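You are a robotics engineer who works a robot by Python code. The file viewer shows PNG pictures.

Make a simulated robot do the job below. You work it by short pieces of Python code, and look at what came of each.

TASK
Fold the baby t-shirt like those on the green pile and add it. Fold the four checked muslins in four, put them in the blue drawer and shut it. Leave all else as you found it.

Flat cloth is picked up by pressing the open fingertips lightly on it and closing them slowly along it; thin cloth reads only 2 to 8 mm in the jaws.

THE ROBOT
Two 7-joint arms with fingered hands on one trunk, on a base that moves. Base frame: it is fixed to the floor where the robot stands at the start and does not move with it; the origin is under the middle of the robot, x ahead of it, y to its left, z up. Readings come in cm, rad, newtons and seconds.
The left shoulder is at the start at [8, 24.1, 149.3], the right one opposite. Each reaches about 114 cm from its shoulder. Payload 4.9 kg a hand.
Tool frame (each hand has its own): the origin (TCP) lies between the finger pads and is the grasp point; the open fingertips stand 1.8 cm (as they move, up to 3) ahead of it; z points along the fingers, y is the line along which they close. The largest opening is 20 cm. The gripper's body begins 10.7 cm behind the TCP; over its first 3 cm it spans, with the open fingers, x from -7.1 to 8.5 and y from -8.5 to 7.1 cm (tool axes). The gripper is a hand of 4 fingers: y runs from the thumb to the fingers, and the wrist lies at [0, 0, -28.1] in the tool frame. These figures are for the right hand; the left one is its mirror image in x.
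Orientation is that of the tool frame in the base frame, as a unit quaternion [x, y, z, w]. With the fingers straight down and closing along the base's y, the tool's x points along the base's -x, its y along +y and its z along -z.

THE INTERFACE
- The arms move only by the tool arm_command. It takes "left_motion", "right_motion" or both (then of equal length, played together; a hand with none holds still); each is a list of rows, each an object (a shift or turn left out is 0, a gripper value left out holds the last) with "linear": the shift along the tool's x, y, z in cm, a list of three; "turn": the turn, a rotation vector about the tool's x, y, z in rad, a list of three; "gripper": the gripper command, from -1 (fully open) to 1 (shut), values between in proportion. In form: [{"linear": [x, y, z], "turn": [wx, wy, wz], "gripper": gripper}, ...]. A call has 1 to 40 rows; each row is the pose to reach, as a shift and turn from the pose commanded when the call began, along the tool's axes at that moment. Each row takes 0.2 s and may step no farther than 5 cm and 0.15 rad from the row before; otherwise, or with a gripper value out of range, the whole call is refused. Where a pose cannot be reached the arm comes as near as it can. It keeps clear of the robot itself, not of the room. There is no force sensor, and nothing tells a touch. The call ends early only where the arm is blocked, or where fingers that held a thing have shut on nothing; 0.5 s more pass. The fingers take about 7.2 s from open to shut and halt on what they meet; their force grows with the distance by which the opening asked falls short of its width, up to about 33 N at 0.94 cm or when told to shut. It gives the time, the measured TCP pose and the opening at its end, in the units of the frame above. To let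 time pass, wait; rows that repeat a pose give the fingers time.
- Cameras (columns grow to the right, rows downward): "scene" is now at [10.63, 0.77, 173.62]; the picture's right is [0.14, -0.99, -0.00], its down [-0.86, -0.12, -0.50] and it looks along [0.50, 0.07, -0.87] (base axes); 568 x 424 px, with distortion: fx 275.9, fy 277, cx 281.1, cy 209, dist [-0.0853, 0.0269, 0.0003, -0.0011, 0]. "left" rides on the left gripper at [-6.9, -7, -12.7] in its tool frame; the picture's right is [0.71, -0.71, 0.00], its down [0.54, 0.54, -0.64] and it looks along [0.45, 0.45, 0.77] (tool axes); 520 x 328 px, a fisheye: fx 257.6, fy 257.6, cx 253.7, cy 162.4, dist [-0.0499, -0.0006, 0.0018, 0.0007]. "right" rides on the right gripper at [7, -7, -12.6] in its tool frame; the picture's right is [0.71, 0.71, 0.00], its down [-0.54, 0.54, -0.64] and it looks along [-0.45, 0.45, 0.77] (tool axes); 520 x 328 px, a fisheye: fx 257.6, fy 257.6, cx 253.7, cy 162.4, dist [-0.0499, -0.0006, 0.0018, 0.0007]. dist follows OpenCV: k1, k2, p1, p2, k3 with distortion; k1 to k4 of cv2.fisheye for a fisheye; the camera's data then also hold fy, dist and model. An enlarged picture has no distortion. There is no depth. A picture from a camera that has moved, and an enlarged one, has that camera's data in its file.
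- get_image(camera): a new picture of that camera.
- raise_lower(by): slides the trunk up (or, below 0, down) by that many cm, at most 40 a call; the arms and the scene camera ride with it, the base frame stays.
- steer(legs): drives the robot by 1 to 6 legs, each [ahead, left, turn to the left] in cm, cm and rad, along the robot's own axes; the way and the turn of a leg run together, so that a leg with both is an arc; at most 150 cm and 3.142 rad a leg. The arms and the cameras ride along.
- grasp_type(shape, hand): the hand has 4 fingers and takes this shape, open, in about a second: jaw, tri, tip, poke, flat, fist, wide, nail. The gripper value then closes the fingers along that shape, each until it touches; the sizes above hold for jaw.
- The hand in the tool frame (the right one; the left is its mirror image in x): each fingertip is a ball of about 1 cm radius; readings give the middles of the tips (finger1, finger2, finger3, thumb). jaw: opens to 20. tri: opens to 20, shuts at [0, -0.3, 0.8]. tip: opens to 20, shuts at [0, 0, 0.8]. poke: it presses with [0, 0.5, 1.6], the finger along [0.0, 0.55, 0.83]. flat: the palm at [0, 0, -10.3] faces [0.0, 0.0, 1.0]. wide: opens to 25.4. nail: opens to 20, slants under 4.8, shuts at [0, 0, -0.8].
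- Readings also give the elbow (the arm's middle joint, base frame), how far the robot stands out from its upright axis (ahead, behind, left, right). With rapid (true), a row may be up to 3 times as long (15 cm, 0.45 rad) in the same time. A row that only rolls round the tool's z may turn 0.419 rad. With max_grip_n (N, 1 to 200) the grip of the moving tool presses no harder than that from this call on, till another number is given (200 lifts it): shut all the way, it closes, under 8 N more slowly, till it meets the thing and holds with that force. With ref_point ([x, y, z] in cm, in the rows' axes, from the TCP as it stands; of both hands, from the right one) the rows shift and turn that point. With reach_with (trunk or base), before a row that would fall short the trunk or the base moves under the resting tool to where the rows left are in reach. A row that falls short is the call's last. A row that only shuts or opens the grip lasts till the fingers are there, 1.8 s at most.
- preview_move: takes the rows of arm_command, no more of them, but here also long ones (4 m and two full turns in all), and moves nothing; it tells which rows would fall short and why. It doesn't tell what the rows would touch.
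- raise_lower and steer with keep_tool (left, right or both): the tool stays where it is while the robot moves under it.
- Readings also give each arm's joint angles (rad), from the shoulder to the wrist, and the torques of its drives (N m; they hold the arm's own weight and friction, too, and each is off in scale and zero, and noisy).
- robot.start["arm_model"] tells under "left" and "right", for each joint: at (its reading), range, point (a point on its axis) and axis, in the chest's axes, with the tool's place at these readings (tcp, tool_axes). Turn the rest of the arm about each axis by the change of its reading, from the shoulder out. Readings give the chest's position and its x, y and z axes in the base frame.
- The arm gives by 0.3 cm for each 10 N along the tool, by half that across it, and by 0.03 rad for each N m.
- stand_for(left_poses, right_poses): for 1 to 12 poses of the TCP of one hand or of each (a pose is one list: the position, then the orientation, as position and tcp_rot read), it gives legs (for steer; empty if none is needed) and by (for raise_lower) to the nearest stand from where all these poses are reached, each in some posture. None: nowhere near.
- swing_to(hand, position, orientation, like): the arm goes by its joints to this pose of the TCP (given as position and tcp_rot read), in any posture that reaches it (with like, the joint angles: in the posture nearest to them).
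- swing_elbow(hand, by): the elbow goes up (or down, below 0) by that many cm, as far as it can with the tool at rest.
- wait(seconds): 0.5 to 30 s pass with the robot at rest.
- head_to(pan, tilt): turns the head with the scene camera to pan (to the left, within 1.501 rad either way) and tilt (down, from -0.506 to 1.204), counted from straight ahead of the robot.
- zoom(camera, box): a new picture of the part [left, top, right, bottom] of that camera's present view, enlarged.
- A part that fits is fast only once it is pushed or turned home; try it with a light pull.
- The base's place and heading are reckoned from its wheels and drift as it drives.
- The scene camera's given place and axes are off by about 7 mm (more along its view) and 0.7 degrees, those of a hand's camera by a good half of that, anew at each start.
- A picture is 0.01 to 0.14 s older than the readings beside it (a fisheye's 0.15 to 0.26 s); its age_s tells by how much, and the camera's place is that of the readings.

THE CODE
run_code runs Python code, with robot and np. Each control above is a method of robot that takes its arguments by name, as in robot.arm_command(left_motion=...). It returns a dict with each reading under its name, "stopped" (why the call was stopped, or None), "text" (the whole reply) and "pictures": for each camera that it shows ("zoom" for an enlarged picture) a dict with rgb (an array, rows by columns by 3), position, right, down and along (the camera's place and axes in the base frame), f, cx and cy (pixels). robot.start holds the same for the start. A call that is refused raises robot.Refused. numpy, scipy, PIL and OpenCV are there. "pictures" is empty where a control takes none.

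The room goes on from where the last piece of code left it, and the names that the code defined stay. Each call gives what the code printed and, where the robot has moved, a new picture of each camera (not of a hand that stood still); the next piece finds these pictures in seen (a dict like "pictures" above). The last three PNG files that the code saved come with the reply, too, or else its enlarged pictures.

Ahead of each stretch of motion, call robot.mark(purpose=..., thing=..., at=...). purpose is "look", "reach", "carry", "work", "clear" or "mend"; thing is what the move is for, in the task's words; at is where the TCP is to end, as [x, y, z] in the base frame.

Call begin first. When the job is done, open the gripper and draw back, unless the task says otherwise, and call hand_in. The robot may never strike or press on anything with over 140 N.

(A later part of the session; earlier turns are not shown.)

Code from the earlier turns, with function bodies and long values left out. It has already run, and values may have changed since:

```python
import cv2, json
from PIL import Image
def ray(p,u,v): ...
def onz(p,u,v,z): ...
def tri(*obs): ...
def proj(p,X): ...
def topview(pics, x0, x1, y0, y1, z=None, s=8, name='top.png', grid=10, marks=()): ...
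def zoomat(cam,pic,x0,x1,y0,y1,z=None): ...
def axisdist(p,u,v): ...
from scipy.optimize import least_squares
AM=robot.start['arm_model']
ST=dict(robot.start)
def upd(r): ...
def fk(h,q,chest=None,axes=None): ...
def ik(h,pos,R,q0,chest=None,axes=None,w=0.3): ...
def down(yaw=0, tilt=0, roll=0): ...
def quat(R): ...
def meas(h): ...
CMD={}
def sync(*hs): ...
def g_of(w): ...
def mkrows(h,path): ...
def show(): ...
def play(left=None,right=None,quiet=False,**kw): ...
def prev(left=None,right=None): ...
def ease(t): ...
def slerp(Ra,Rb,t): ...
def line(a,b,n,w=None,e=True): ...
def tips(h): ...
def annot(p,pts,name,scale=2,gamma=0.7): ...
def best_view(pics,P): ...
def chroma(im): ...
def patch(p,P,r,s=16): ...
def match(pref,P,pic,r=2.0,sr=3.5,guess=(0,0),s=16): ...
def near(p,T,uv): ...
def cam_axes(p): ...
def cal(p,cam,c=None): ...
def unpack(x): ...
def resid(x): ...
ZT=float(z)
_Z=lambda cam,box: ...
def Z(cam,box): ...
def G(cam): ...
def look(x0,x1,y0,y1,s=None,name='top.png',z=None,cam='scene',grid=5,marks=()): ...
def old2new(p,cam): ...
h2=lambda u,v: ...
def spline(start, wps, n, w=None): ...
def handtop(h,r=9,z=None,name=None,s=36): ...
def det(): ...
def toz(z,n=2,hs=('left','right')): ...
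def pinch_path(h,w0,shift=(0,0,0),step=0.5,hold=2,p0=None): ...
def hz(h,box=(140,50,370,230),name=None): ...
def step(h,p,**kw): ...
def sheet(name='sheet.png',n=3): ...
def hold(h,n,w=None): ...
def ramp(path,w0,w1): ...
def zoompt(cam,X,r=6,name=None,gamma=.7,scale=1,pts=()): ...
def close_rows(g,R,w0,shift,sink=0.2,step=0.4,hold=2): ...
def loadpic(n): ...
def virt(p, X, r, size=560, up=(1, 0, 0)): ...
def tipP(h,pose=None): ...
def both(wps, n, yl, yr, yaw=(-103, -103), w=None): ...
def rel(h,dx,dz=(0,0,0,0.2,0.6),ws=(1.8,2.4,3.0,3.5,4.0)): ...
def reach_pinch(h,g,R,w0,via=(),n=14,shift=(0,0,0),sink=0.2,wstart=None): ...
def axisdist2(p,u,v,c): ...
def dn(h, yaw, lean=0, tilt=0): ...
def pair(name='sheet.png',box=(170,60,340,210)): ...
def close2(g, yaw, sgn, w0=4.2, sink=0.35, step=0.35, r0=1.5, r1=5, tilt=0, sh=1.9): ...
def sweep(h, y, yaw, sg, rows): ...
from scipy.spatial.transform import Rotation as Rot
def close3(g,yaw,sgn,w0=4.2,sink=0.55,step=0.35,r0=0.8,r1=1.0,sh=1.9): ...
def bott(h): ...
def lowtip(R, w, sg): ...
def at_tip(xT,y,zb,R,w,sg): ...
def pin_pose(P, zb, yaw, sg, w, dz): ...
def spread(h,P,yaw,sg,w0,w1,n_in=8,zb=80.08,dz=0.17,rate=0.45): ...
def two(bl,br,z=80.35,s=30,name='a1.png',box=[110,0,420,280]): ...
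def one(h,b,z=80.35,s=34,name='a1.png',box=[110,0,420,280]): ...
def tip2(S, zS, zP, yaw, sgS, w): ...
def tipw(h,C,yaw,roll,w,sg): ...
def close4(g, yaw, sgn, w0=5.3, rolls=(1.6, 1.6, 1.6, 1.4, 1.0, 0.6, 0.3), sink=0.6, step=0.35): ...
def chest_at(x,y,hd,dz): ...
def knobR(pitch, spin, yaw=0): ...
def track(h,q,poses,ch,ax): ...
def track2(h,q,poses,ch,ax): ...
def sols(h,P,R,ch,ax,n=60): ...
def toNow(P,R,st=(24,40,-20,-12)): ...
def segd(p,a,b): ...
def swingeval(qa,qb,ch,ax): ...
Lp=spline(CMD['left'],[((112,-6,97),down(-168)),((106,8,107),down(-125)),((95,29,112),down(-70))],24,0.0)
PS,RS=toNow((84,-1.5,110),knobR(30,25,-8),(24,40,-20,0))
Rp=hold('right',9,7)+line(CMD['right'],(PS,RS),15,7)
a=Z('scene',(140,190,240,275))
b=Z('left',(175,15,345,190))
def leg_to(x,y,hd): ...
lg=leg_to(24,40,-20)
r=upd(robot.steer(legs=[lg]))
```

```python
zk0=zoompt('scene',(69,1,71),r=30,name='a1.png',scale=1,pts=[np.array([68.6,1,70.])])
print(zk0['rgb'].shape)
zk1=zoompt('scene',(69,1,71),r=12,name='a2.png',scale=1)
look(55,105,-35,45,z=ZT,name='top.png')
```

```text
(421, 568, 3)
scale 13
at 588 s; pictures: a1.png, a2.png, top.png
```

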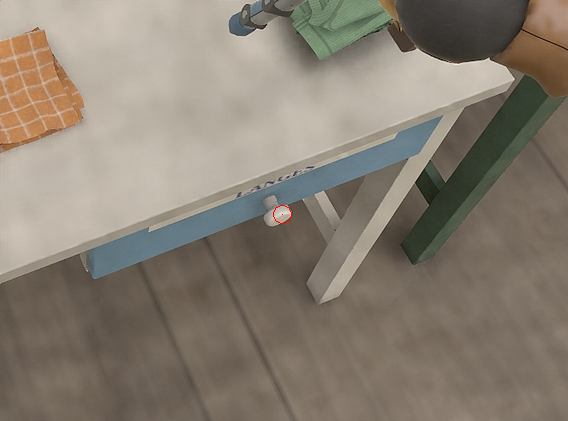

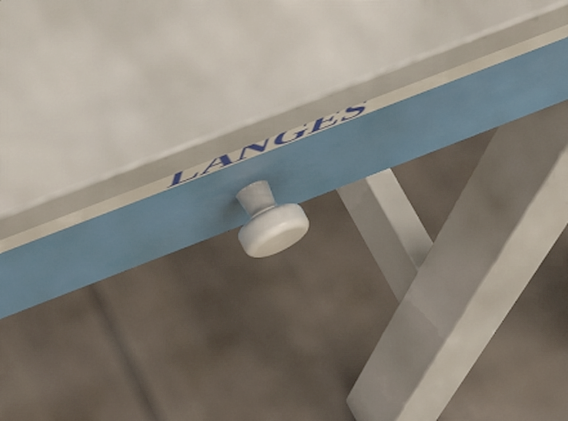

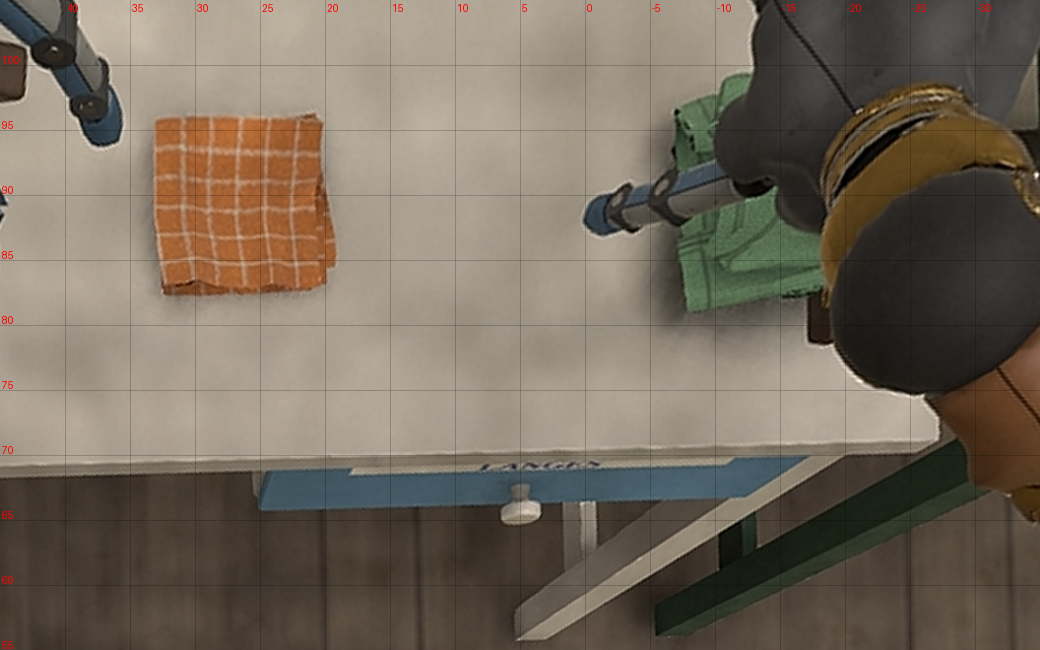

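```python
o,d=ray(zk1,279,238); 
for x in (67.6,68.2,68.8): print(o+d*(x-o[0])/d[0])
qn=np.array(ST['right_joint angles']); chn,axn=ST['chest position'],np.array(ST['chest axes'])
for T,pt in (((60,1,96),15),((58,1,92),12),((62,1,98),15)):
  for q1 in (0.3,0.9):
    qb,eb=ik('right',np.array(T,float),knobR(pt,45,1.4),np.array([q1,-0.5,-0.1,2.1,1.2,-0.9,-2.2]),chn,axn,w=0.3)
    d_,L,P=swingeval(qn,qb,chn,axn); print(T,q1,qb.round(2),round(eb,2),'dev %.0f len %.0f'%(d_,L),'elb',fk('right',qb,chn,axn)[2][3].round(0)); print('   ',P[::2].round(0).tolist())
    chl=np.array(chn)-[0,0,12]
    tr=track2('right',qb,[((x,1,z),knobR(8,45,1.4)) for x,z in ((59,78),(61,71),(68,70),(60,70),(52,70),(44,70),(36,70))],chl,axn)
    for e,q,J in tr[::2]: print('      ',round(e,2),q.round(2),J[3].round(0))
```

```text
[67.6   2.21 72.16]
[68.2   1.58 70.28]
[68.8   0.94 68.39]
(60, 1, 96) 0.3 [ 0.42 -0.65  0.1   2.13  1.37 -0.89 -2.25] 0.0 dev 21 len 68 elb [  7.  31. 111.]
    [[84.0, -1.0, 110.0], [91.0, 8.0, 119.0], [93.0, 11.0, 125.0], [92.0, 9.0, 125.0], [87.0, 6.0, 119.0], [77.0, 3.0, 107.0], [60.0, 1.0, 96.0]]
       0.0 [ 0.52 -0.6   0.09  1.88  1.66 -0.97 -2.62] [ 9. 32. 98.]
       0.0 [ 0.55 -0.41 -0.08  1.56  1.73 -0.85 -2.79] [15. 26. 94.]
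       0.0 [ 0.54 -0.59  0.2   1.64  1.79 -1.13 -2.85] [10. 31. 98.]
       0.0 [ 0.48 -0.68  0.49  1.57  1.88 -1.4  -2.93] [  5.  32. 100.]
(60, 1, 96) 0.9 [ 0.78 -0.64 -0.05  2.13  1.29 -1.11 -2.32] 0.0 dev 14 len 58 elb [ 14.  37. 111.]
    [[84.0, -1.0, 110.0], [90.0, 4.0, 118.0], [91.0, 4.0, 122.0], [89.0, 2.0, 121.0], [84.0, -1.0, 116.0], [75.0, -1.0, 106.0], [60.0, 1.0, 96.0]]
       0.0 [ 0.84 -0.6  -0.03  1.88  1.52 -1.16 -2.62] [16. 35. 98.]
       0.0 [ 0.88 -0.43 -0.23  1.56  1.58 -0.99 -2.78] [20. 30. 95.]
       0.0 [ 0.84 -0.56  0.11  1.64  1.62 -1.3  -2.83] [16. 34. 97.]
       0.0 [ 0.77 -0.59  0.47  1.57  1.68 -1.6  -2.89] [13. 34. 98.]
(58, 1, 92) 0.3 [ 0.48 -0.65  0.12  1.99  1.54 -0.94 -2.48] 0.0 dev 18 len 67 elb [  7.  32. 111.]
    [[84.0, -1.0, 110.0], [91.0, 7.0, 118.0], [93.0, 9.0, 123.0], [92.0, 8.0, 122.0], [87.0, 5.0, 115.0], [76.0, 3.0, 103.0], [58.0, 1.0, 92.0]]
       0.0 [ 0.51 -0.6   0.09  1.88  1.66 -0.96 -2.62] [ 9. 32. 98.]
       0.0 [ 0.54 -0.41 -0.08  1.56  1.73 -0.84 -2.79] [15. 26. 94.]
       0.0 [ 0.53 -0.59  0.2   1.64  1.79 -1.12 -2.85] [10. 31. 98.]
       0.0 [ 0.47 -0.68  0.49  1.57  1.89 -1.4  -2.93] [  5.  32. 100.]
(58, 1, 92) 0.9 [ 0.82 -0.63 -0.01  1.99  1.43 -1.15 -2.5 ] 0.0 dev 12 len 58 elb [ 15.  37. 111.]
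    [[84.0, -1.0, 110.0], [90.0, 3.0, 117.0], [91.0, 3.0, 120.0], [90.0, 0.0, 118.0], [84.0, -2.0, 112.0], [74.0, -2.0, 102.0], [58.0, 1.0, 92.0]]
       0.0 [ 0.84 -0.6  -0.03  1.88  1.53 -1.16 -2.62] [16. 35. 98.]
       0.0 [ 0.87 -0.43 -0.23  1.56  1.58 -0.99 -2.78] [20. 30. 95.]
       0.0 [ 0.84 -0.56  0.11  1.64  1.62 -1.3  -2.83] [16. 34. 97.]
       0.0 [ 0.77 -0.59  0.47  1.57  1.69 -1.6  -2.89] [13. 34. 98.]
(62, 1, 98) 0.3 [ 0.42 -0.62  0.07  2.17  1.29 -0.87 -2.16] 0.0 dev 22 len 67 elb [  7.  31. 110.]
    [[84.0, -1.0, 110.0], [91.0, 8.0, 120.0], [93.0, 11.0, 126.0], [92.0, 10.0, 127.0], [87.0, 6.0, 120.0], [77.0, 3.0, 109.0], [62.0, 1.0, 98.0]]
       0.01 [ 0.54 -0.6   0.08  1.88  1.65 -0.98 -2.62] [10. 32. 98.]
       0.0 [ 0.57 -0.41 -0.09  1.56  1.72 -0.85 -2.79] [16. 27. 94.]
       0.0 [ 0.55 -0.58  0.19  1.64  1.78 -1.14 -2.85] [10. 31. 97.]
       0.0 [ 0.49 -0.67  0.49  1.57  1.87 -1.41 -2.93] [  6.  33. 100.]
(62, 1, 98) 0.9 [ 0.78 -0.63 -0.09  2.17  1.23 -1.09 -2.24] 0.0 dev 15 len 57 elb [ 14.  36. 110.]
    [[84.0, -1.0, 110.0], [89.0, 5.0, 118.0], [91.0, 5.0, 123.0], [90.0, 3.0, 123.0], [85.0, 0.0, 117.0], [76.0, -1.0, 108.0], [62.0, 1.0, 98.0]]
       0.0 [ 0.85 -0.6  -0.04  1.88  1.52 -1.17 -2.62] [16. 36. 98.]
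       0.0 [ 0.89 -0.43 -0.24  1.56  1.58 -1.   -2.78] [20. 30. 95.]
       0.0 [ 0.85 -0.56  0.11  1.64  1.62 -1.31 -2.83] [16. 34. 97.]
       0.0 [ 0.78 -0.59  0.47  1.57  1.68 -1.61 -2.89] [13. 34. 98.]
at 588 s; pictures: none, as the robot has not moved
```

```python
T=np.array([60,1.2,97.]); RT=knobR(12,135,1.4)
qb,eb=ik('right',T,RT,np.array([0.35,-0.6,0.1,2.1,1.3,-0.9,-0.7]),chn,axn,w=0.3); print(qb.round(2),eb, swingeval(qn,qb,chn,axn)[:2])
robot.mark(purpose="reach",thing="knob of the blue drawer",at=[60,1.2,97])
r=upd(robot.grasp_type(shape='jaw',hand='right')); print(r['stopped'],ST['right_width'])
try:
    r=upd(robot.swing_to(hand='right',position=[float(v) for v in T],orientation=[float(v) for v in quat(RT)],like=[float(v) for v in qb])); print(r['text'][:300])
except robot.Refused as e: print('refused',e)
sync('right'); show()
```

```text
[ 0.41 -0.66  0.11  2.12  1.45 -0.87 -0.74] 0.001160701845427736 (np.float64(21.64179371724635), np.float64(68.36753385727428))
None 19.13
refused it found no way there; nothing moved
left pos [ 75.29  48.44 112.05] err [ 0.02 -0.07  0.  ] w 1.63 q [ 1.2   1.26 -1.69  2.44  1.28 -1.74  1.57] elb [71.3, 89.5, 134.8]
right pos [ 84.5   -0.89 110.06] err [0. 0. 0.] w 19.13 q [ 1.22  1.07 -1.98  2.22  0.01 -1.    0.04] elb [27.7, -23.5, 126.2]
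at 589 s; pictures: scene, right
```

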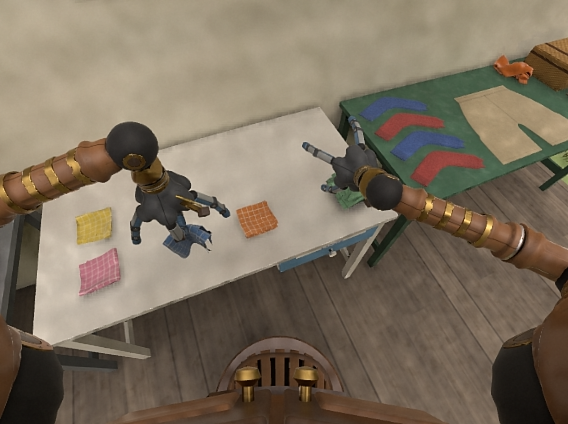

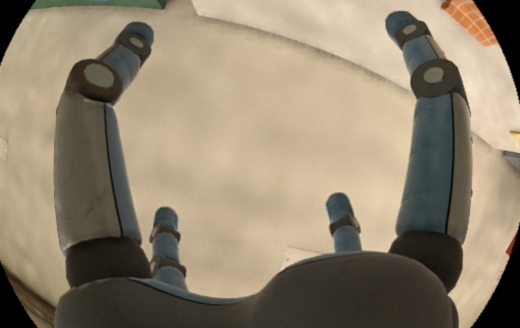

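```python
def pv(h,path):
    r=robot.preview_move(**{h+'_motion':mkrows(h,path[:40])}); return r['text'].split('\n')[0][:260]
for dz in (12,0,25):
 for spin in (45,135):
  for nm,wp in (('a',[((75,0,100),10),((58,1,90),8)]),('b',[((80,0,112),-10),((62,1,100),-10)]),('c',[((90,0,100),0),((60,1,92),-5)])):
    P=[(np.array(p,float),knobR(pt,spin,1.4),7) for p,pt in wp]+[(np.array([x,1,z+dz],float),knobR(8,spin,1.4),7) for x,z in ((58,72),(68.6,70),(52,70),(36,70))]
    print(dz,spin,nm,pv('right',P)[:150])
```

```text
12 45 a right hand would fall short: row 2, 3, 4, 5, 6 (row 2: joint 1, 3 at its end (1 is at the shoulder); short by 13.6 cm and 0.017 rad; another posture o
12 45 b right hand would fall short: row 2, 3, 4, 5, 6 (row 2: joint 1, 3 at its end (1 is at the shoulder); short by 9.7 cm and 0.0 rad; another posture of t
12 45 c right hand would fall short: row 2, 3, 4, 5, 6 (row 2: joint 1, 3 at its end (1 is at the shoulder); short by 12.1 cm and 0.035 rad; another posture o
12 135 a right hand would fall short: row 2, 3, 4, 5, 6 (row 2: joint 1, 3 at its end (1 is at the shoulder); short by 13.6 cm and 0.017 rad; another posture o
12 135 b right hand would fall short: row 2, 3, 4, 5, 6 (row 2: joint 7 at its end (1 is at the shoulder); short by 21.5 cm and 0.017 rad; another posture of t
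12 135 c right hand would fall short: row 2, 3, 4, 5, 6 (row 2: joint 1, 3 at its end (1 is at the shoulder); short by 12.1 cm and 0.052 rad; another posture o
0 45 a right hand would fall short: row 2, 3, 4, 5, 6 (row 2: joint 1, 3 at its end (1 is at the shoulder); short by 13.6 cm and 0.017 rad; another posture o
0 45 b right hand would fall short: row 2, 3, 4, 5, 6 (row 2: joint 1, 3 at its end (1 is at the shoulder); short by 9.7 cm and 0.0 rad; another posture of t
0 45 c right hand would fall short: row 2, 3, 4, 5, 6 (row 2: joint 1, 3 at its end (1 is at the shoulder); short by 12.1 cm and 0.035 rad; another posture o
0 135 a right hand would fall short: row 2, 3, 4, 5, 6 (row 2: joint 1, 3 at its end (1 is at the shoulder); short by 13.6 cm and 0.017 rad; another posture o
0 135 b right hand would fall short: row 2, 3, 4, 5, 6 (row 2: joint 7 at its end (1 is at the shoulder); short by 21.5 cm and 0.017 rad; another posture of t
0 135 c right hand would fall short: row 2, 3, 4, 5, 6 (row 2: joint 1, 3 at its end (1 is at the shoulder); short by 12.1 cm and 0.052 rad; another posture o
25 45 a right hand would fall short: row 2, 3, 4, 5, 6 (row 2: joint 1, 3 at its end (1 is at the shoulder); short by 13.6 cm and 0.017 rad; another posture o
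25 45 b right hand would fall short: row 2, 3, 4, 5, 6 (row 2: joint 1, 3 at its end (1 is at the shoulder); short by 9.7 cm and 0.0 rad; another posture of t
25 45 c right hand would fall short: row 2, 3, 4, 5, 6 (row 2: joint 1, 3 at its end (1 is at the shoulder); short by 12.1 cm and 0.035 rad; another posture o
25 135 a right hand would fall short: row 2, 3, 4, 5, 6 (row 2: joint 1, 3 at its end (1 is at the shoulder); short by 13.6 cm and 0.017 rad; another posture o
25 135 b right hand would fall short: row 2, 3, 4, 5, 6 (row 2: joint 7 at its end (1 is at the shoulder); short by 21.5 cm and 0.017 rad; another posture of t
25 135 c right hand would fall short: row 2, 3, 4, 5, 6 (row 2: joint 1, 3 at its end (1 is at the shoulder); short by 12.1 cm and 0.052 rad; another posture o
at 589 s; pictures: scene, right
```

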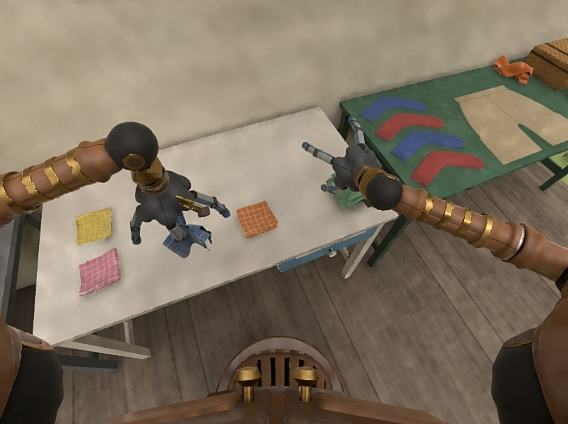

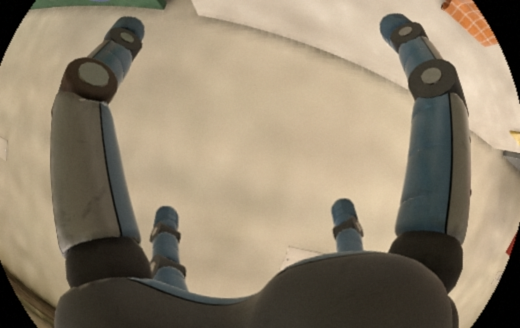

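```python
bx,by,bh=ST['robot x, y, heading']; Ab=Rot.from_euler('z',-bh).as_matrix()
rel=lambda P:Ab@(np.array(P)-[bx,by,0])
cands=[]
for T in ((60,1,94),(64,-4,96),(68,1,98),(72,-4,100),(76,1,100),(60,-8,92),(56,-4,88)):
  for pt in (8,25):
    for q1 in (-0.3,0.1,0.5,0.9):
        q0=np.array([q1,-0.5,0.0,2.1,1.2,-0.9,-0.7])
        lo,hi=np.array(AM['right']['range']).T
        Rt=knobR(pt,135,1.4)
        def f(q):
            p,R,_=fk('right',q,chn,axn); return np.r_[p-T,30*Rot.from_matrix(R@Rt.T).as_rotvec(),3*(q[0]-q1)]
        s=least_squares(f,q0,bounds=(lo+.02,hi-.02)); q=s.x
        if np.linalg.norm(s.fun)<0.1:
            d_,L,P=swingeval(qn,q,chn,axn); E=rel(fk('right',q,chn,axn)[2][3])
            cands.append((d_,L,T,pt,q,E))
for d_,L,T,pt,q,E in cands: print(T,pt,'dev %.0f len %.0f'%(d_,L),q.round(2),'elb rel',E.round(0))
```

```text
(60, 1, 94) 8 dev 37 len 96 [-0.3  -0.74  0.34  1.99  2.11 -0.41 -1.18] elb rel [-17. -33. 113.]
(60, 1, 94) 8 dev 27 len 79 [ 0.1  -0.66  0.22  1.99  1.77 -0.68 -0.98] elb rel [-16. -22. 111.]
(60, 1, 94) 8 dev 18 len 64 [ 0.5  -0.62  0.08  1.99  1.6  -0.94 -0.94] elb rel [-12. -13. 110.]
(60, 1, 94) 8 dev 11 len 53 [ 0.9  -0.62 -0.08  1.99  1.46 -1.18 -0.95] elb rel [ -6.  -6. 110.]
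(60, 1, 94) 25 dev 34 len 92 [-0.3  -0.74  0.36  2.19  1.   -0.5  -0.06] elb rel [-17. -33. 113.]
(60, 1, 94) 25 dev 27 len 80 [ 0.1  -0.66  0.22  2.19  1.08 -0.75 -0.32] elb rel [-16. -22. 111.]
(60, 1, 94) 25 dev 19 len 68 [ 0.5  -0.63  0.04  2.19  1.07 -0.97 -0.48] elb rel [-12. -13. 110.]
(60, 1, 94) 25 dev 13 len 59 [ 0.9  -0.64 -0.14  2.19  1.02 -1.19 -0.62] elb rel [ -6.  -5. 111.]
(64, -4, 96) 8 dev 34 len 91 [-0.3  -0.62  0.45  1.97  1.83 -0.49 -0.86] elb rel [-13. -32. 110.]
(64, -4, 96) 8 dev 26 len 75 [ 0.1  -0.53  0.29  1.97  1.63 -0.74 -0.79] elb rel [-11. -23. 108.]
(64, -4, 96) 8 dev 18 len 62 [ 0.5  -0.49  0.09  1.97  1.5  -0.95 -0.79] elb rel [ -7. -16. 108.]
(64, -4, 96) 8 dev 11 len 50 [ 0.9  -0.5  -0.13  1.97  1.4  -1.15 -0.82] elb rel [ -2. -10. 108.]
(64, -4, 96) 25 dev 32 len 88 [-0.3  -0.59  0.48  2.16  1.   -0.67 -0.04] elb rel [-12. -32. 110.]
(64, -4, 96) 25 dev 26 len 76 [ 0.1  -0.51  0.28  2.16  1.02 -0.87 -0.23] elb rel [-10. -23. 108.]
(64, -4, 96) 25 dev 19 len 65 [ 0.5  -0.48  0.05  2.16  1.   -1.04 -0.36] elb rel [ -7. -16. 107.]
(64, -4, 96) 25 dev 13 len 55 [ 0.9  -0.49 -0.19  2.16  0.97 -1.21 -0.48] elb rel [ -2. -10. 108.]
(68, 1, 98) 8 dev 36 len 89 [-0.3  -0.59  0.33  2.04  1.61 -0.37 -0.68] elb rel [-12. -31. 110.]
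(68, 1, 98) 8 dev 28 len 74 [ 0.1  -0.54  0.15  2.04  1.49 -0.61 -0.69] elb rel [-11. -22. 109.]
(68, 1, 98) 8 dev 20 len 60 [ 0.5  -0.53 -0.06  2.04  1.4  -0.82 -0.73] elb rel [ -8. -14. 108.]
(68, 1, 98) 8 dev 13 len 47 [ 0.9  -0.56 -0.26  2.04  1.32 -1.04 -0.79] elb rel [ -4.  -7. 109.]
(68, 1, 98) 25 dev 33 len 84 [-0.3  -0.55  0.36  2.22  0.73 -0.66  0.18] elb rel [-11. -31. 109.]
(68, 1, 98) 25 dev 27 len 73 [ 0.1  -0.5   0.13  2.22  0.82 -0.81 -0.06] elb rel [-10. -22. 108.]
(68, 1, 98) 25 dev 21 len 62 [ 0.5  -0.5  -0.11  2.21  0.84 -0.96 -0.23] elb rel [ -7. -15. 108.]
(68, 1, 98) 25 dev 14 len 50 [ 0.9  -0.54 -0.34  2.21  0.84 -1.13 -0.4 ] elb rel [ -3.  -7. 109.]
(72, -4, 100) 8 dev 34 len 84 [-0.3  -0.46  0.45  2.    1.44 -0.5  -0.49] elb rel [ -7. -30. 107.]
(72, -4, 100) 8 dev 27 len 71 [ 0.1  -0.4   0.21  2.    1.38 -0.69 -0.54] elb rel [ -5. -23. 106.]
(72, -4, 100) 8 dev 20 len 57 [ 0.5  -0.39 -0.05  2.    1.32 -0.85 -0.6 ] elb rel [ -3. -17. 106.]
(72, -4, 100) 8 dev 13 len 44 [ 0.9  -0.41 -0.31  2.    1.26 -1.01 -0.65] elb rel [  0. -12. 107.]
(72, -4, 100) 25 dev 32 len 81 [-0.3  -0.4   0.47  2.16  0.79 -0.81  0.13] elb rel [ -5. -30. 106.]
(72, -4, 100) 25 dev 26 len 70 [ 0.1  -0.34  0.2   2.16  0.81 -0.93 -0.02] elb rel [ -3. -23. 106.]
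(72, -4, 100) 25 dev 20 len 58 [ 0.5  -0.34 -0.1   2.16  0.81 -1.03 -0.14] elb rel [ -1. -18. 106.]
(72, -4, 100) 25 dev 14 len 46 [ 0.9  -0.37 -0.39  2.16  0.8  -1.14 -0.26] elb rel [  2. -13. 106.]
(76, 1, 100) 8 dev 35 len 82 [-0.3  -0.41  0.32  2.    1.25 -0.4  -0.35] elb rel [ -5. -29. 107.]
(76, 1, 100) 8 dev 29 len 69 [ 0.1  -0.38  0.06  2.    1.25 -0.56 -0.47] elb rel [ -5. -23. 106.]
(76, 1, 100) 8 dev 21 len 55 [ 0.5  -0.39 -0.2   2.    1.23 -0.72 -0.55] elb rel [ -3. -17. 106.]
(76, 1, 100) 8 dev 14 len 41 [ 0.9  -0.45 -0.44  2.    1.19 -0.89 -0.64] elb rel [ -0. -10. 107.]
(76, 1, 100) 25 dev 33 len 78 [-0.3  -0.35  0.33  2.15  0.6  -0.77  0.27] elb rel [ -3. -28. 106.]
(76, 1, 100) 25 dev 27 len 67 [ 0.1  -0.33  0.04  2.15  0.64 -0.85  0.11] elb rel [ -2. -23. 105.]
(76, 1, 100) 25 dev 21 len 55 [ 0.5  -0.34 -0.26  2.15  0.67 -0.94 -0.03] elb rel [ -1. -17. 106.]
(76, 1, 100) 25 dev 14 len 42 [ 0.9  -0.4  -0.53  2.15  0.68 -1.04 -0.19] elb rel [  1. -11. 106.]
(60, -8, 92) 8 dev 31 len 93 [-0.3  -0.61  0.54  1.84  2.02 -0.62 -1.05] elb rel [-13. -32. 111.]
(60, -8, 92) 8 dev 23 len 77 [ 0.1  -0.5   0.41  1.84  1.75 -0.86 -0.93] elb rel [-10. -23. 108.]
(60, -8, 92) 8 dev 15 len 64 [ 0.5  -0.45  0.21  1.84  1.6  -1.07 -0.9 ] elb rel [ -6. -17. 107.]
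(60, -8, 92) 8 dev 10 len 55 [ 0.9  -0.43 -0.01  1.84  1.47 -1.25 -0.91] elb rel [ -1. -12. 107.]
(60, -8, 92) 25 dev 30 len 92 [-0.3  -0.62  0.57  2.04  1.26 -0.67 -0.3 ] elb rel [-13. -33. 111.]
(60, -8, 92) 25 dev 23 len 80 [ 0.1  -0.51  0.4   2.04  1.2  -0.91 -0.42] elb rel [-10. -23. 108.]
(60, -8, 92) 25 dev 18 len 69 [ 0.5  -0.45  0.18  2.04  1.14 -1.1  -0.52] elb rel [ -6. -17. 107.]
(60, -8, 92) 25 dev 13 len 60 [ 0.9  -0.44 -0.06  2.04  1.08 -1.26 -0.6 ] elb rel [ -1. -12. 107.]
(56, -4, 88) 8 dev 33 len 98 [-0.3  -0.7   0.45  1.78  2.28 -0.6  -1.34] elb rel [-16. -33. 112.]
(56, -4, 88) 8 dev 22 len 80 [ 0.1  -0.6   0.36  1.78  1.91 -0.85 -1.13] elb rel [-14. -23. 110.]
(56, -4, 88) 8 dev 14 len 66 [ 0.5  -0.53  0.22  1.78  1.69 -1.08 -1.06] elb rel [ -9. -15. 108.]
(56, -4, 88) 8 dev 10 len 58 [ 0.9  -0.5   0.05  1.78  1.53 -1.29 -1.05] elb rel [ -3. -10. 108.]
(56, -4, 88) 25 dev 31 len 97 [-0.3  -0.74  0.46  2.    1.42 -0.52 -0.49] elb rel [-17. -33. 113.]
(56, -4, 88) 25 dev 23 len 83 [ 0.1  -0.63  0.35  2.    1.32 -0.8  -0.58] elb rel [-15. -23. 111.]
(56, -4, 88) 25 dev 17 len 72 [ 0.5  -0.56  0.18  2.    1.24 -1.04 -0.67] elb rel [-10. -15. 109.]
(56, -4, 88) 25 dev 12 len 64 [ 0.9  -0.54 -0.    2.    1.15 -1.25 -0.76] elb rel [ -4.  -8. 109.]
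at 589 s; pictures: none, as the robot has not moved
```

```python
def solq1(T,Rt,q1,q7=-0.8):
    lo,hi=np.array(AM['right']['range']).T
    def f(q):
        p,R,_=fk('right',q,chn,axn); return np.r_[p-T,30*Rot.from_matrix(R@Rt.T).as_rotvec(),3*(q[0]-q1)]
    return least_squares(f,np.array([q1,-0.5,0.2,1.9,1.6,-1.0,q7]),bounds=(lo+.02,hi-.02)).x
robot.mark(purpose="reach",thing="knob of the blue drawer",at=[60,-6,94])
for T,q1 in (((60,-4,94),0.45),((60,-8,94),0.35),((58,-12,93),0.25),((66,-8,97),0.45),((62,-16,94),0.2),((72,-8,100),0.5),((72,-16,100),0.4)):
    T=np.array(T,float); Rt=knobR(8,135,1.4); q=solq1(T,Rt,q1); d_,L,P=swingeval(qn,q,chn,axn)
    print(T,q.round(2),'dev %.0f'%d_,rel(fk('right',q,chn,axn)[2][3]).round(0),'min z',P[:,2].min().round(0))
    try:
        robot.mark(purpose="reach",thing="knob of the blue drawer",at=[float(v) for v in T])
        r=upd(robot.swing_to(hand='right',position=[float(v) for v in T],orientation=[float(v) for v in quat(Rt)],like=[float(v) for v in q])); print(r['text'][:200]); break
    except robot.Refused as e: print('  refused',e)
sync('right'); show()
```

```text
[60. -4. 94.] [ 0.45 -0.54  0.18  1.94  1.6  -0.98 -0.88] dev 18 [-10. -16. 109.] min z 94.0
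  refused it found no way there; nothing moved
[60. -8. 94.] [ 0.35 -0.47  0.29  1.89  1.62 -0.99 -0.85] dev 19 [ -8. -19. 107.] min z 94.0
  refused it found no way there; nothing moved
[ 58. -12.  93.] [ 0.25 -0.43  0.44  1.82  1.67 -1.05 -0.87] dev 19 [ -7. -22. 107.] min z 93.0
clock: 596.9
left_position: [75.31, 48.51, 112.04]
left_tcp_rot: [0.71, 0.705, 0.0, -0.001]
left_width: 1.63
left_shape: tip
left_fingertips: [[-11.48, 0.01, 0.61], [-0.16, 0.78, 0.35], [11.56, 0.0, 0
left pos [ 75.31  48.51 112.04] err [ 0.04  0.   -0.01] w 1.63 q [ 1.2   1.26 -1.69  2.43  1.28 -1.73  1.57] elb [71.3, 89.4, 134.8]
right pos [ 58.04 -11.94  93.02] err [0. 0. 0.] w 19.94 q [ 0.26 -0.43  0.44  1.82  1.68 -1.05 -0.88] elb [10.2, 22.4, 106.9]
at 597 s; pictures: scene, right
```

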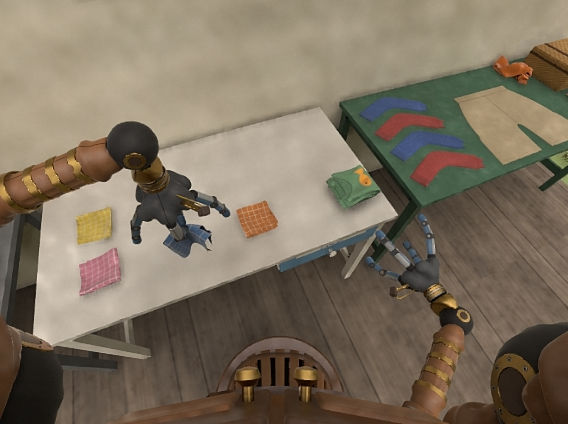

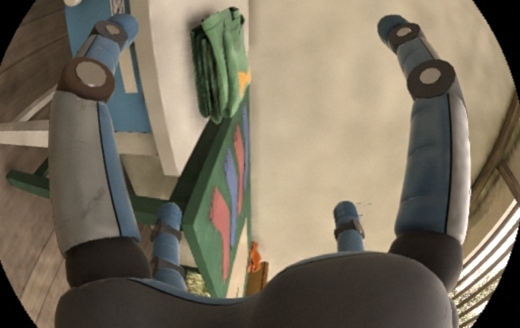

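```python
Rk=knobR(8,135,1.4)
P=[(np.array([x,y,z+12],float),Rk,7) for x,y,z in ((60,0,72),(68.6,1.4,70.3),(52,1,70.3),(44,0.8,70.3),(36,0.6,70.3))]
t=pv('right',P); print(t)
if 'every row' in t:
    robot.mark(purpose="reach",thing="knob of the blue drawer",at=[58,-12,81])
    r=upd(robot.raise_lower(by=-12)); sync(); show(); print(ST['chest position'])
```

```text
every row is in reach
left pos [ 75.29  48.52 100.09] err [0. 0. 0.] w 1.63 q [ 1.2   1.26 -1.69  2.43  1.28 -1.73  1.57] elb [71.3, 89.4, 122.8]
right pos [ 57.98 -11.97  81.04] err [0. 0. 0.] w 19.94 q [ 0.25 -0.43  0.44  1.82  1.69 -1.05 -0.88] elb [10.0, 22.2, 94.9]
[24.79, 40.36, 137.05]
at 599 s; pictures: scene, right, left
```

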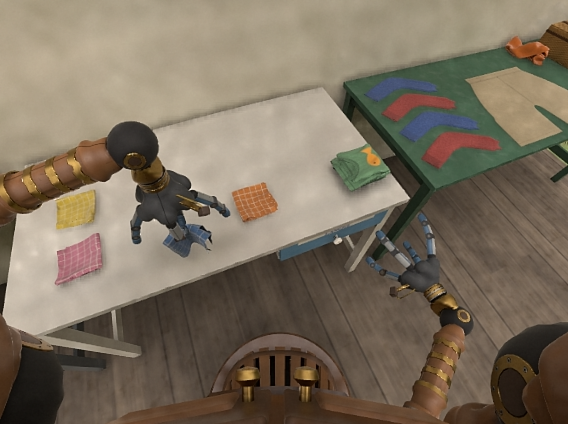

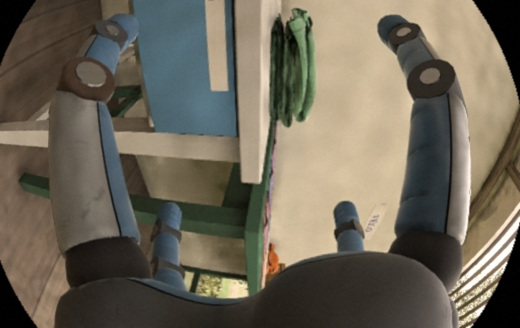

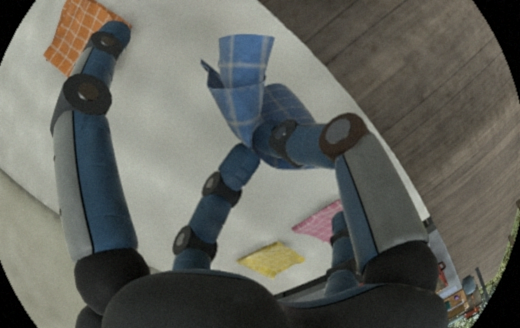

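```python
robot.mark(purpose="reach",thing="knob of the blue drawer",at=[62,1.3,71])
r=play(right=ramp(spline(CMD['right'],[((59,-3,73.5),Rk),((62,1.3,71),Rk)],20),20,9.5))
zs=zoompt('scene',(68.6,1.5,70.3),r=8,name='a1.png'); zr=zoompt('right',(68.6,1.5,70.3),r=6,name='a2.png'); print(zr['rgb'].shape, tips('right'))
```

```text
left pos [ 75.32  48.52 100.03] err [ 0.03  0.   -0.06] w 1.63 q [ 1.2   1.26 -1.69  2.43  1.28 -1.73  1.57] elb [71.3, 89.4, 122.8]
right pos [61.94  1.26 70.9 ] err [-0.06 -0.04 -0.1 ] w 9.43 q [ 0.18 -0.52  0.16  1.65  1.93 -0.76 -1.28] elb [7.2, 23.9, 96.3]
(520, 520, 3) [[63.16  5.35 74.84]
 [63.39 -2.7  74.74]
 [62.2  -2.73 66.83]
 [62.07  5.25 66.71]]
at 603 s; pictures: scene, right, a1.png, a2.png
```

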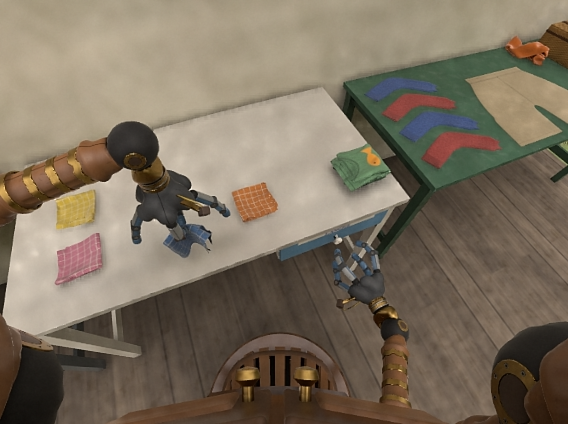

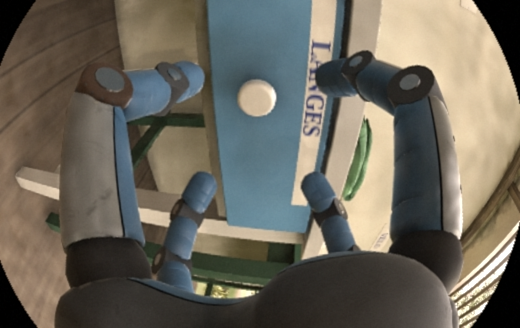

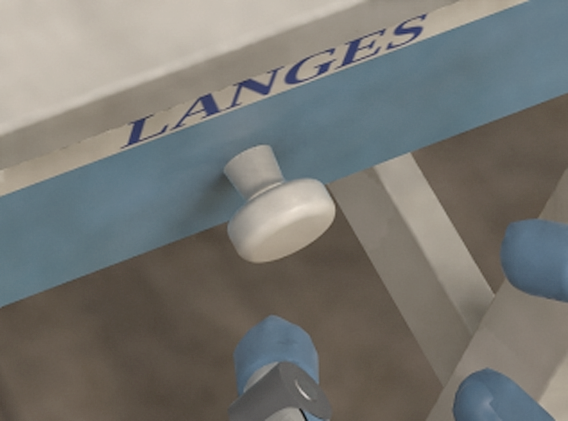

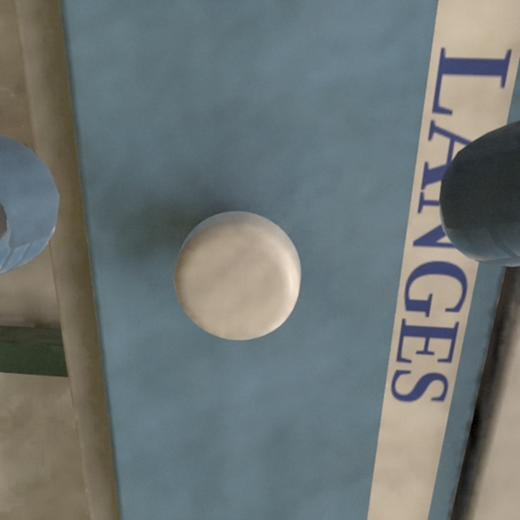

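```python
print('face',tri((zs,290,235),(zr,238,289)))
print('head mid',tri((zs,281,221),(zr,238,276)))
print('L corner',tri((zs,122,148),(zr,442,50)), 'S',tri((zs,408,38),(zr,395,400)))
o,d=ray(zs,254,167); print([ (o+d*(z-o[2])/d[2]).round(2) for z in (69.6,70,70.4)])
print(tips('right'))
annot(zs,tips('right'),'a1.png',scale=1)
```

```text
face (array([68.24,  1.47, 69.85]), [0.01, 0.01])
head mid (array([68.78,  1.53, 69.78]), [0.03, 0.03])
L corner (array([70.78,  6.49, 74.24]), [0.03, 0.03]) S (array([71.04, -3.01, 74.35]), [0.14, 0.14])
[array([70.73,  1.39, 69.6 ]), array([70.57,  1.54, 70.  ]), array([70.42,  1.69, 70.4 ])]
[[63.16  5.35 74.84]
 [63.39 -2.7  74.74]
 [62.2  -2.73 66.83]
 [62.07  5.25 66.71]]
at 603 s; pictures: a1.png
```

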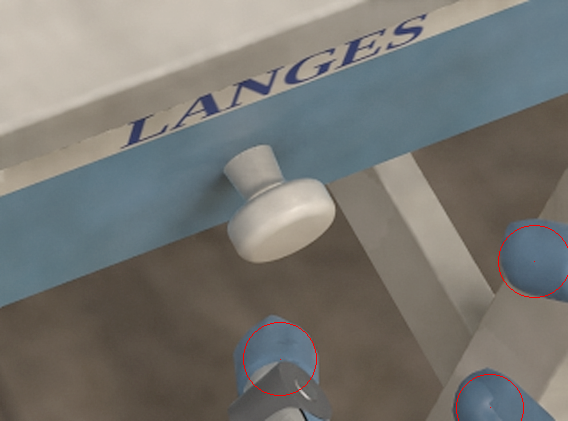

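```python
Rk=knobR(2,135,1.4); K=np.array([68.8,1.53,69.83]); ux=np.array([np.cos(np.radians(1.4)),np.sin(np.radians(1.4)),0])
print(pv('right',[(K,Rk,7)]+[(K-ux*s,Rk,7) for s in (10,20,30,36)]))
robot.mark(purpose="reach",thing="knob of the blue drawer",at=[float(v) for v in K])
app=ramp(spline(CMD['right'],[(K-ux*3.2+[0,0,0.15],Rk),(K,Rk)],10),9.5,4.6)
r=play(right=app,max_grip_n=30)
print(tips('right').round(2))
zs=zoompt('scene',K,r=8,name='a1.png'); zr=zoompt('right',K,r=6,name='a2.png')
```

```text
every row is in reach
left pos [ 75.32  48.53 100.03] err [ 0.03  0.01 -0.06] w 1.63 q [ 1.2   1.26 -1.69  2.43  1.28 -1.73  1.57] elb [71.3, 89.4, 122.8]
right pos [68.79  1.47 69.77] err [-0.01 -0.06 -0.06] w 4.62 q [ 0.23 -0.38  0.06  1.46  2.08 -0.78 -1.46] elb [13.0, 21.7, 93.9]
[[69.45  3.43 71.74]
 [69.71 -0.59 71.81]
 [69.35 -0.61 67.72]
 [69.37  3.66 67.53]]
at 606 s; pictures: scene, right, a1.png, a2.png
```

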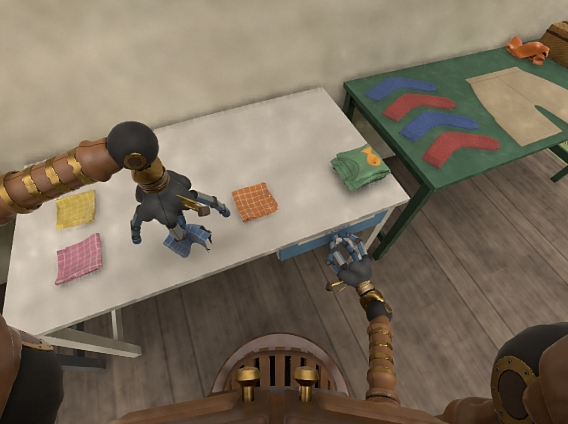

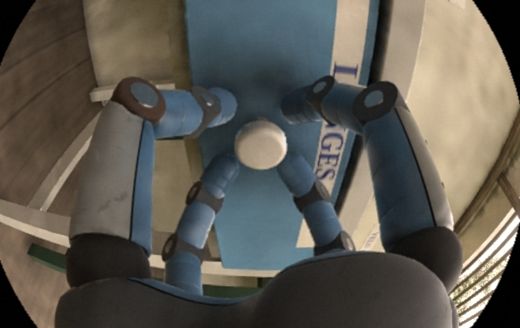

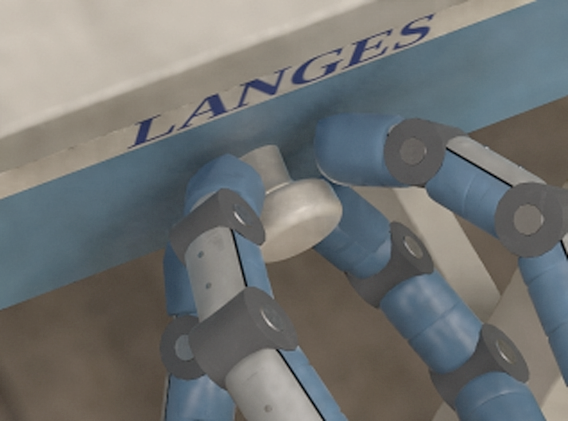

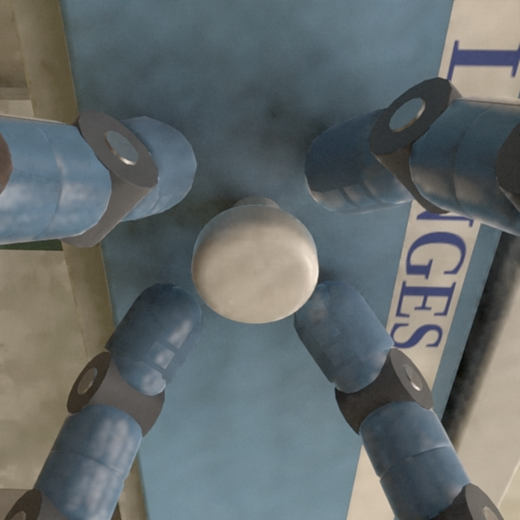

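```python
robot.mark(purpose="work",thing="blue drawer",at=[float(v) for v in K-ux*12])
r=play(right=[(K,Rk,0.0)],max_grip_n=30,quiet=True); print(ST['right_width'],tips('right').round(2)); det()
r=play(right=line(CMD['right'],(K-ux*12,Rk),12,0.0)); det(); print(tips('right').round(2))
zs=zoompt('scene',(64,1,70),r=30,name='a1.png')
```

```text
2.33 [[69.86  2.69 70.91]
 [69.89  0.38 70.89]
 [69.85  0.38 68.54]
 [69.83  2.83 68.66]]
  left cmd z 100.09 meas z 100.01 w 1.63 tips [-0.16  0.78  0.35] [-0.1  -1.37  0.51] tq [-0.24 23.37 11.48  4.51 -0.01 -0.17  0.09]
  right cmd z 69.83 meas z 69.85 w 2.33 tips [-0.16  1.65  0.55] [ 0.01 -1.66  0.63] tq [ 1.65 -4.25  4.22  8.74  1.22 -0.74  0.22]
left pos [ 75.36  48.53 100.01] err [ 0.07  0.01 -0.08] w 1.63 q [ 1.2   1.26 -1.69  2.44  1.28 -1.74  1.57] elb [71.3, 89.4, 122.8]
right pos [57.48  1.31 69.86] err [0.68 0.07 0.03] w 2.29 q [ 0.2  -0.54  0.21  1.52  2.13 -0.94 -1.49] elb [6.8, 24.3, 96.5]
  left cmd z 100.09 meas z 100.01 w 1.63 tips [-0.16  0.78  0.35] [-0.1  -1.37  0.51] tq [-0.31 23.   11.42  3.84 -0.02 -0.11  0.03]
  right cmd z 69.83 meas z 69.86 w 2.29 tips [-0.16  1.65  0.55] [ 0.01 -1.66  0.63] tq [  1.6  -11.49   7.2    9.1    1.8   -1.7    0.23]
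[[58.07  2.36 70.92]
 [58.1   0.05 70.9 ]
 [58.06  0.05 68.55]
 [58.04  2.5  68.67]]
at 610 s; pictures: scene, right, a1.png
```

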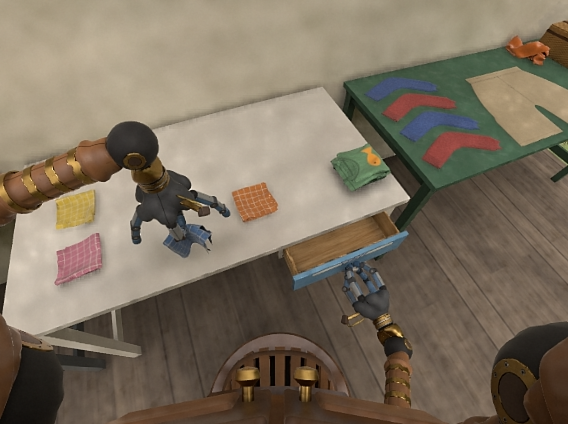

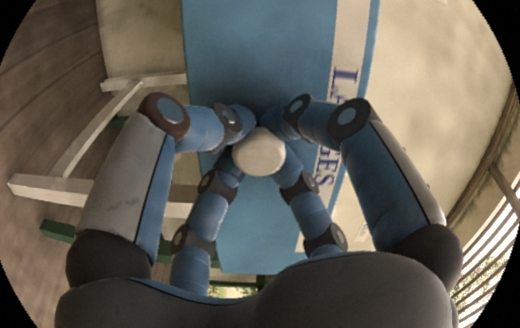

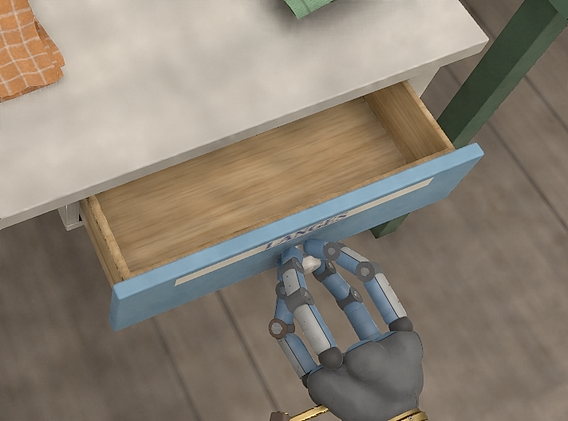

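```python
robot.mark(purpose="work",thing="blue drawer",at=[float(v) for v in K-ux*21])
r=play(right=line(CMD['right'],(K-ux*21,Rk),11,0.0,e=False)); det()
zs=zoompt('scene',(60,1,70),r=32,name='a1.png')
```

```text
left pos [ 75.35  48.51 100.01] err [ 0.06 -0.01 -0.08] w 1.63 q [ 1.2   1.26 -1.69  2.43  1.28 -1.73  1.57] elb [71.3, 89.4, 122.8]
right pos [48.5   1.06 69.87] err [0.69 0.04 0.04] w 2.29 q [ 0.17 -0.64  0.33  1.53  2.19 -1.07 -1.52] elb [2.6, 25.4, 98.8]
  left cmd z 100.09 meas z 100.01 w 1.63 tips [-0.16  0.78  0.35] [-0.1  -1.37  0.51] tq [-0.17 22.85 11.18  3.81 -0.07 -0.05  0.05]
  right cmd z 69.83 meas z 69.87 w 2.29 tips [-0.16  1.65  0.55] [-0.08 -1.78  0.52] tq [  0.85 -16.39   7.87   7.17   1.72  -1.97   0.31]
at 613 s; pictures: scene, right, a1.png
```

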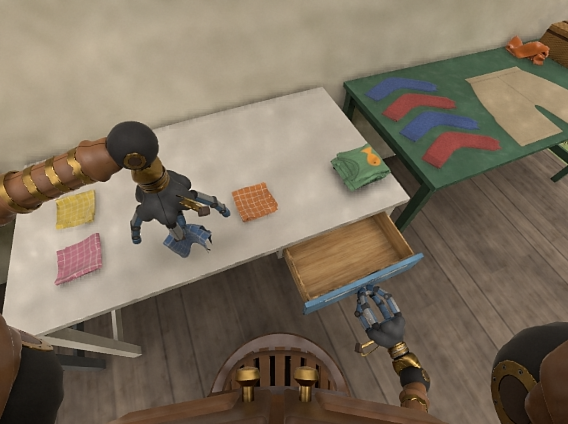

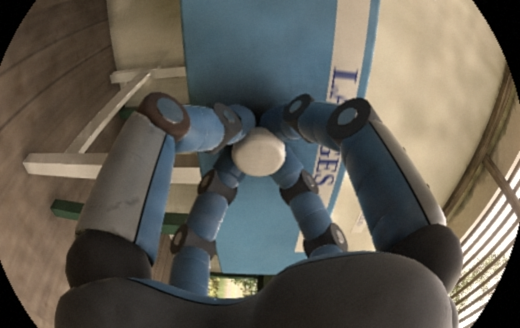

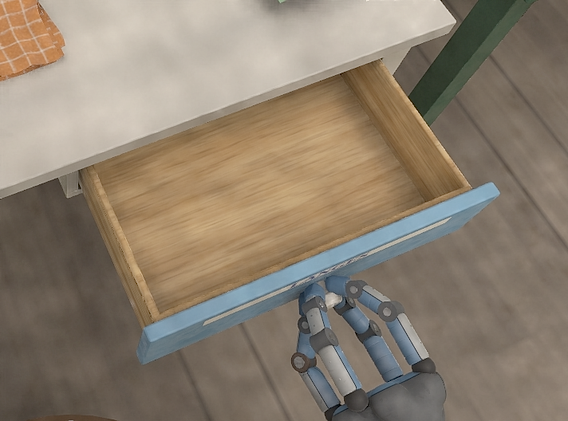

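```python
robot.mark(purpose="work",thing="blue drawer",at=[float(v) for v in K-ux*31])
for s in (24,26.5,29,31):
    r=play(right=line(CMD['right'],(K-ux*s,Rk),4,0.0,e=False),quiet=True)
    e=(meas('right')[0]-(K-ux*s))@ux; print(s,round(e,2),ST['right_width'],r['stopped'])
    if e>1.0 or r['stopped']: break
show(); zs=zoompt('scene',(56,1,70),r=34,name='a1.png')
```

```text
24 0.7 2.29 None
26.5 0.76 2.29 None
29 0.68 2.29 None
31 0.77 2.29 None
left pos [ 75.35  48.49 100.01] err [ 0.06 -0.03 -0.08] w 1.63 q [ 1.2   1.26 -1.69  2.43  1.28 -1.73  1.57] elb [71.3, 89.4, 122.8]
right pos [38.58  0.79 69.88] err [0.77 0.02 0.05] w 2.29 q [ 0.14 -0.73  0.45  1.48  2.24 -1.23 -1.56] elb [-0.8, 26.2, 101.1]
at 618 s; pictures: scene, right, a1.png
```

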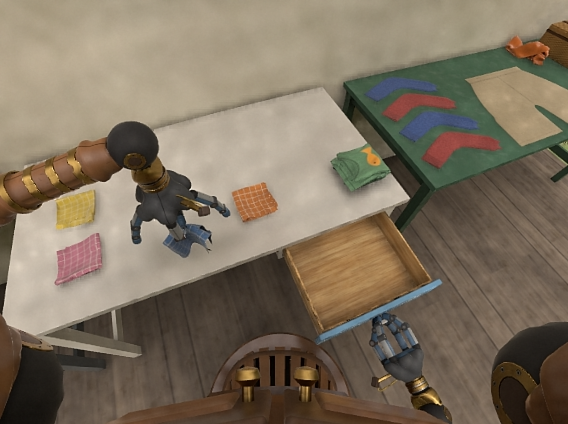

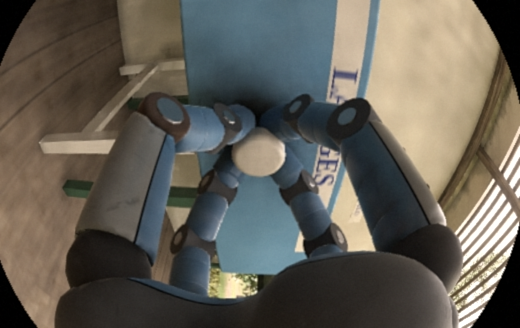

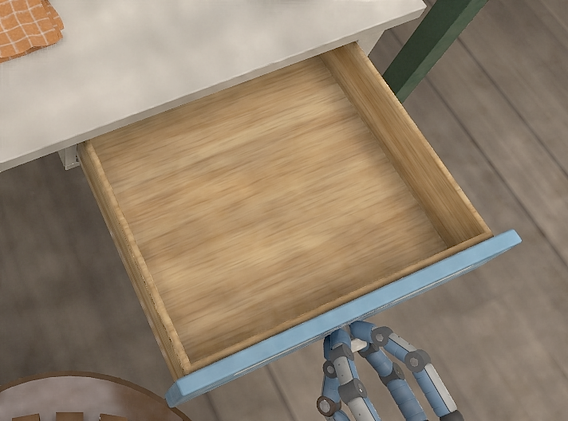

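```python
zd=zoompt('scene',(55,0,70),r=27,name='a1.png',scale=2)
look(35,85,-28,30,z=66.0,name='top.png',grid=5)
pl=G('left'); print(proj(pl,[[55,0,66],[45,20,75]]))
```

```text
scale 18
[[ 148.71 -151.21]
 [ 262.26 -167.1 ]]
at 618 s; pictures: a1.png, top.png
```

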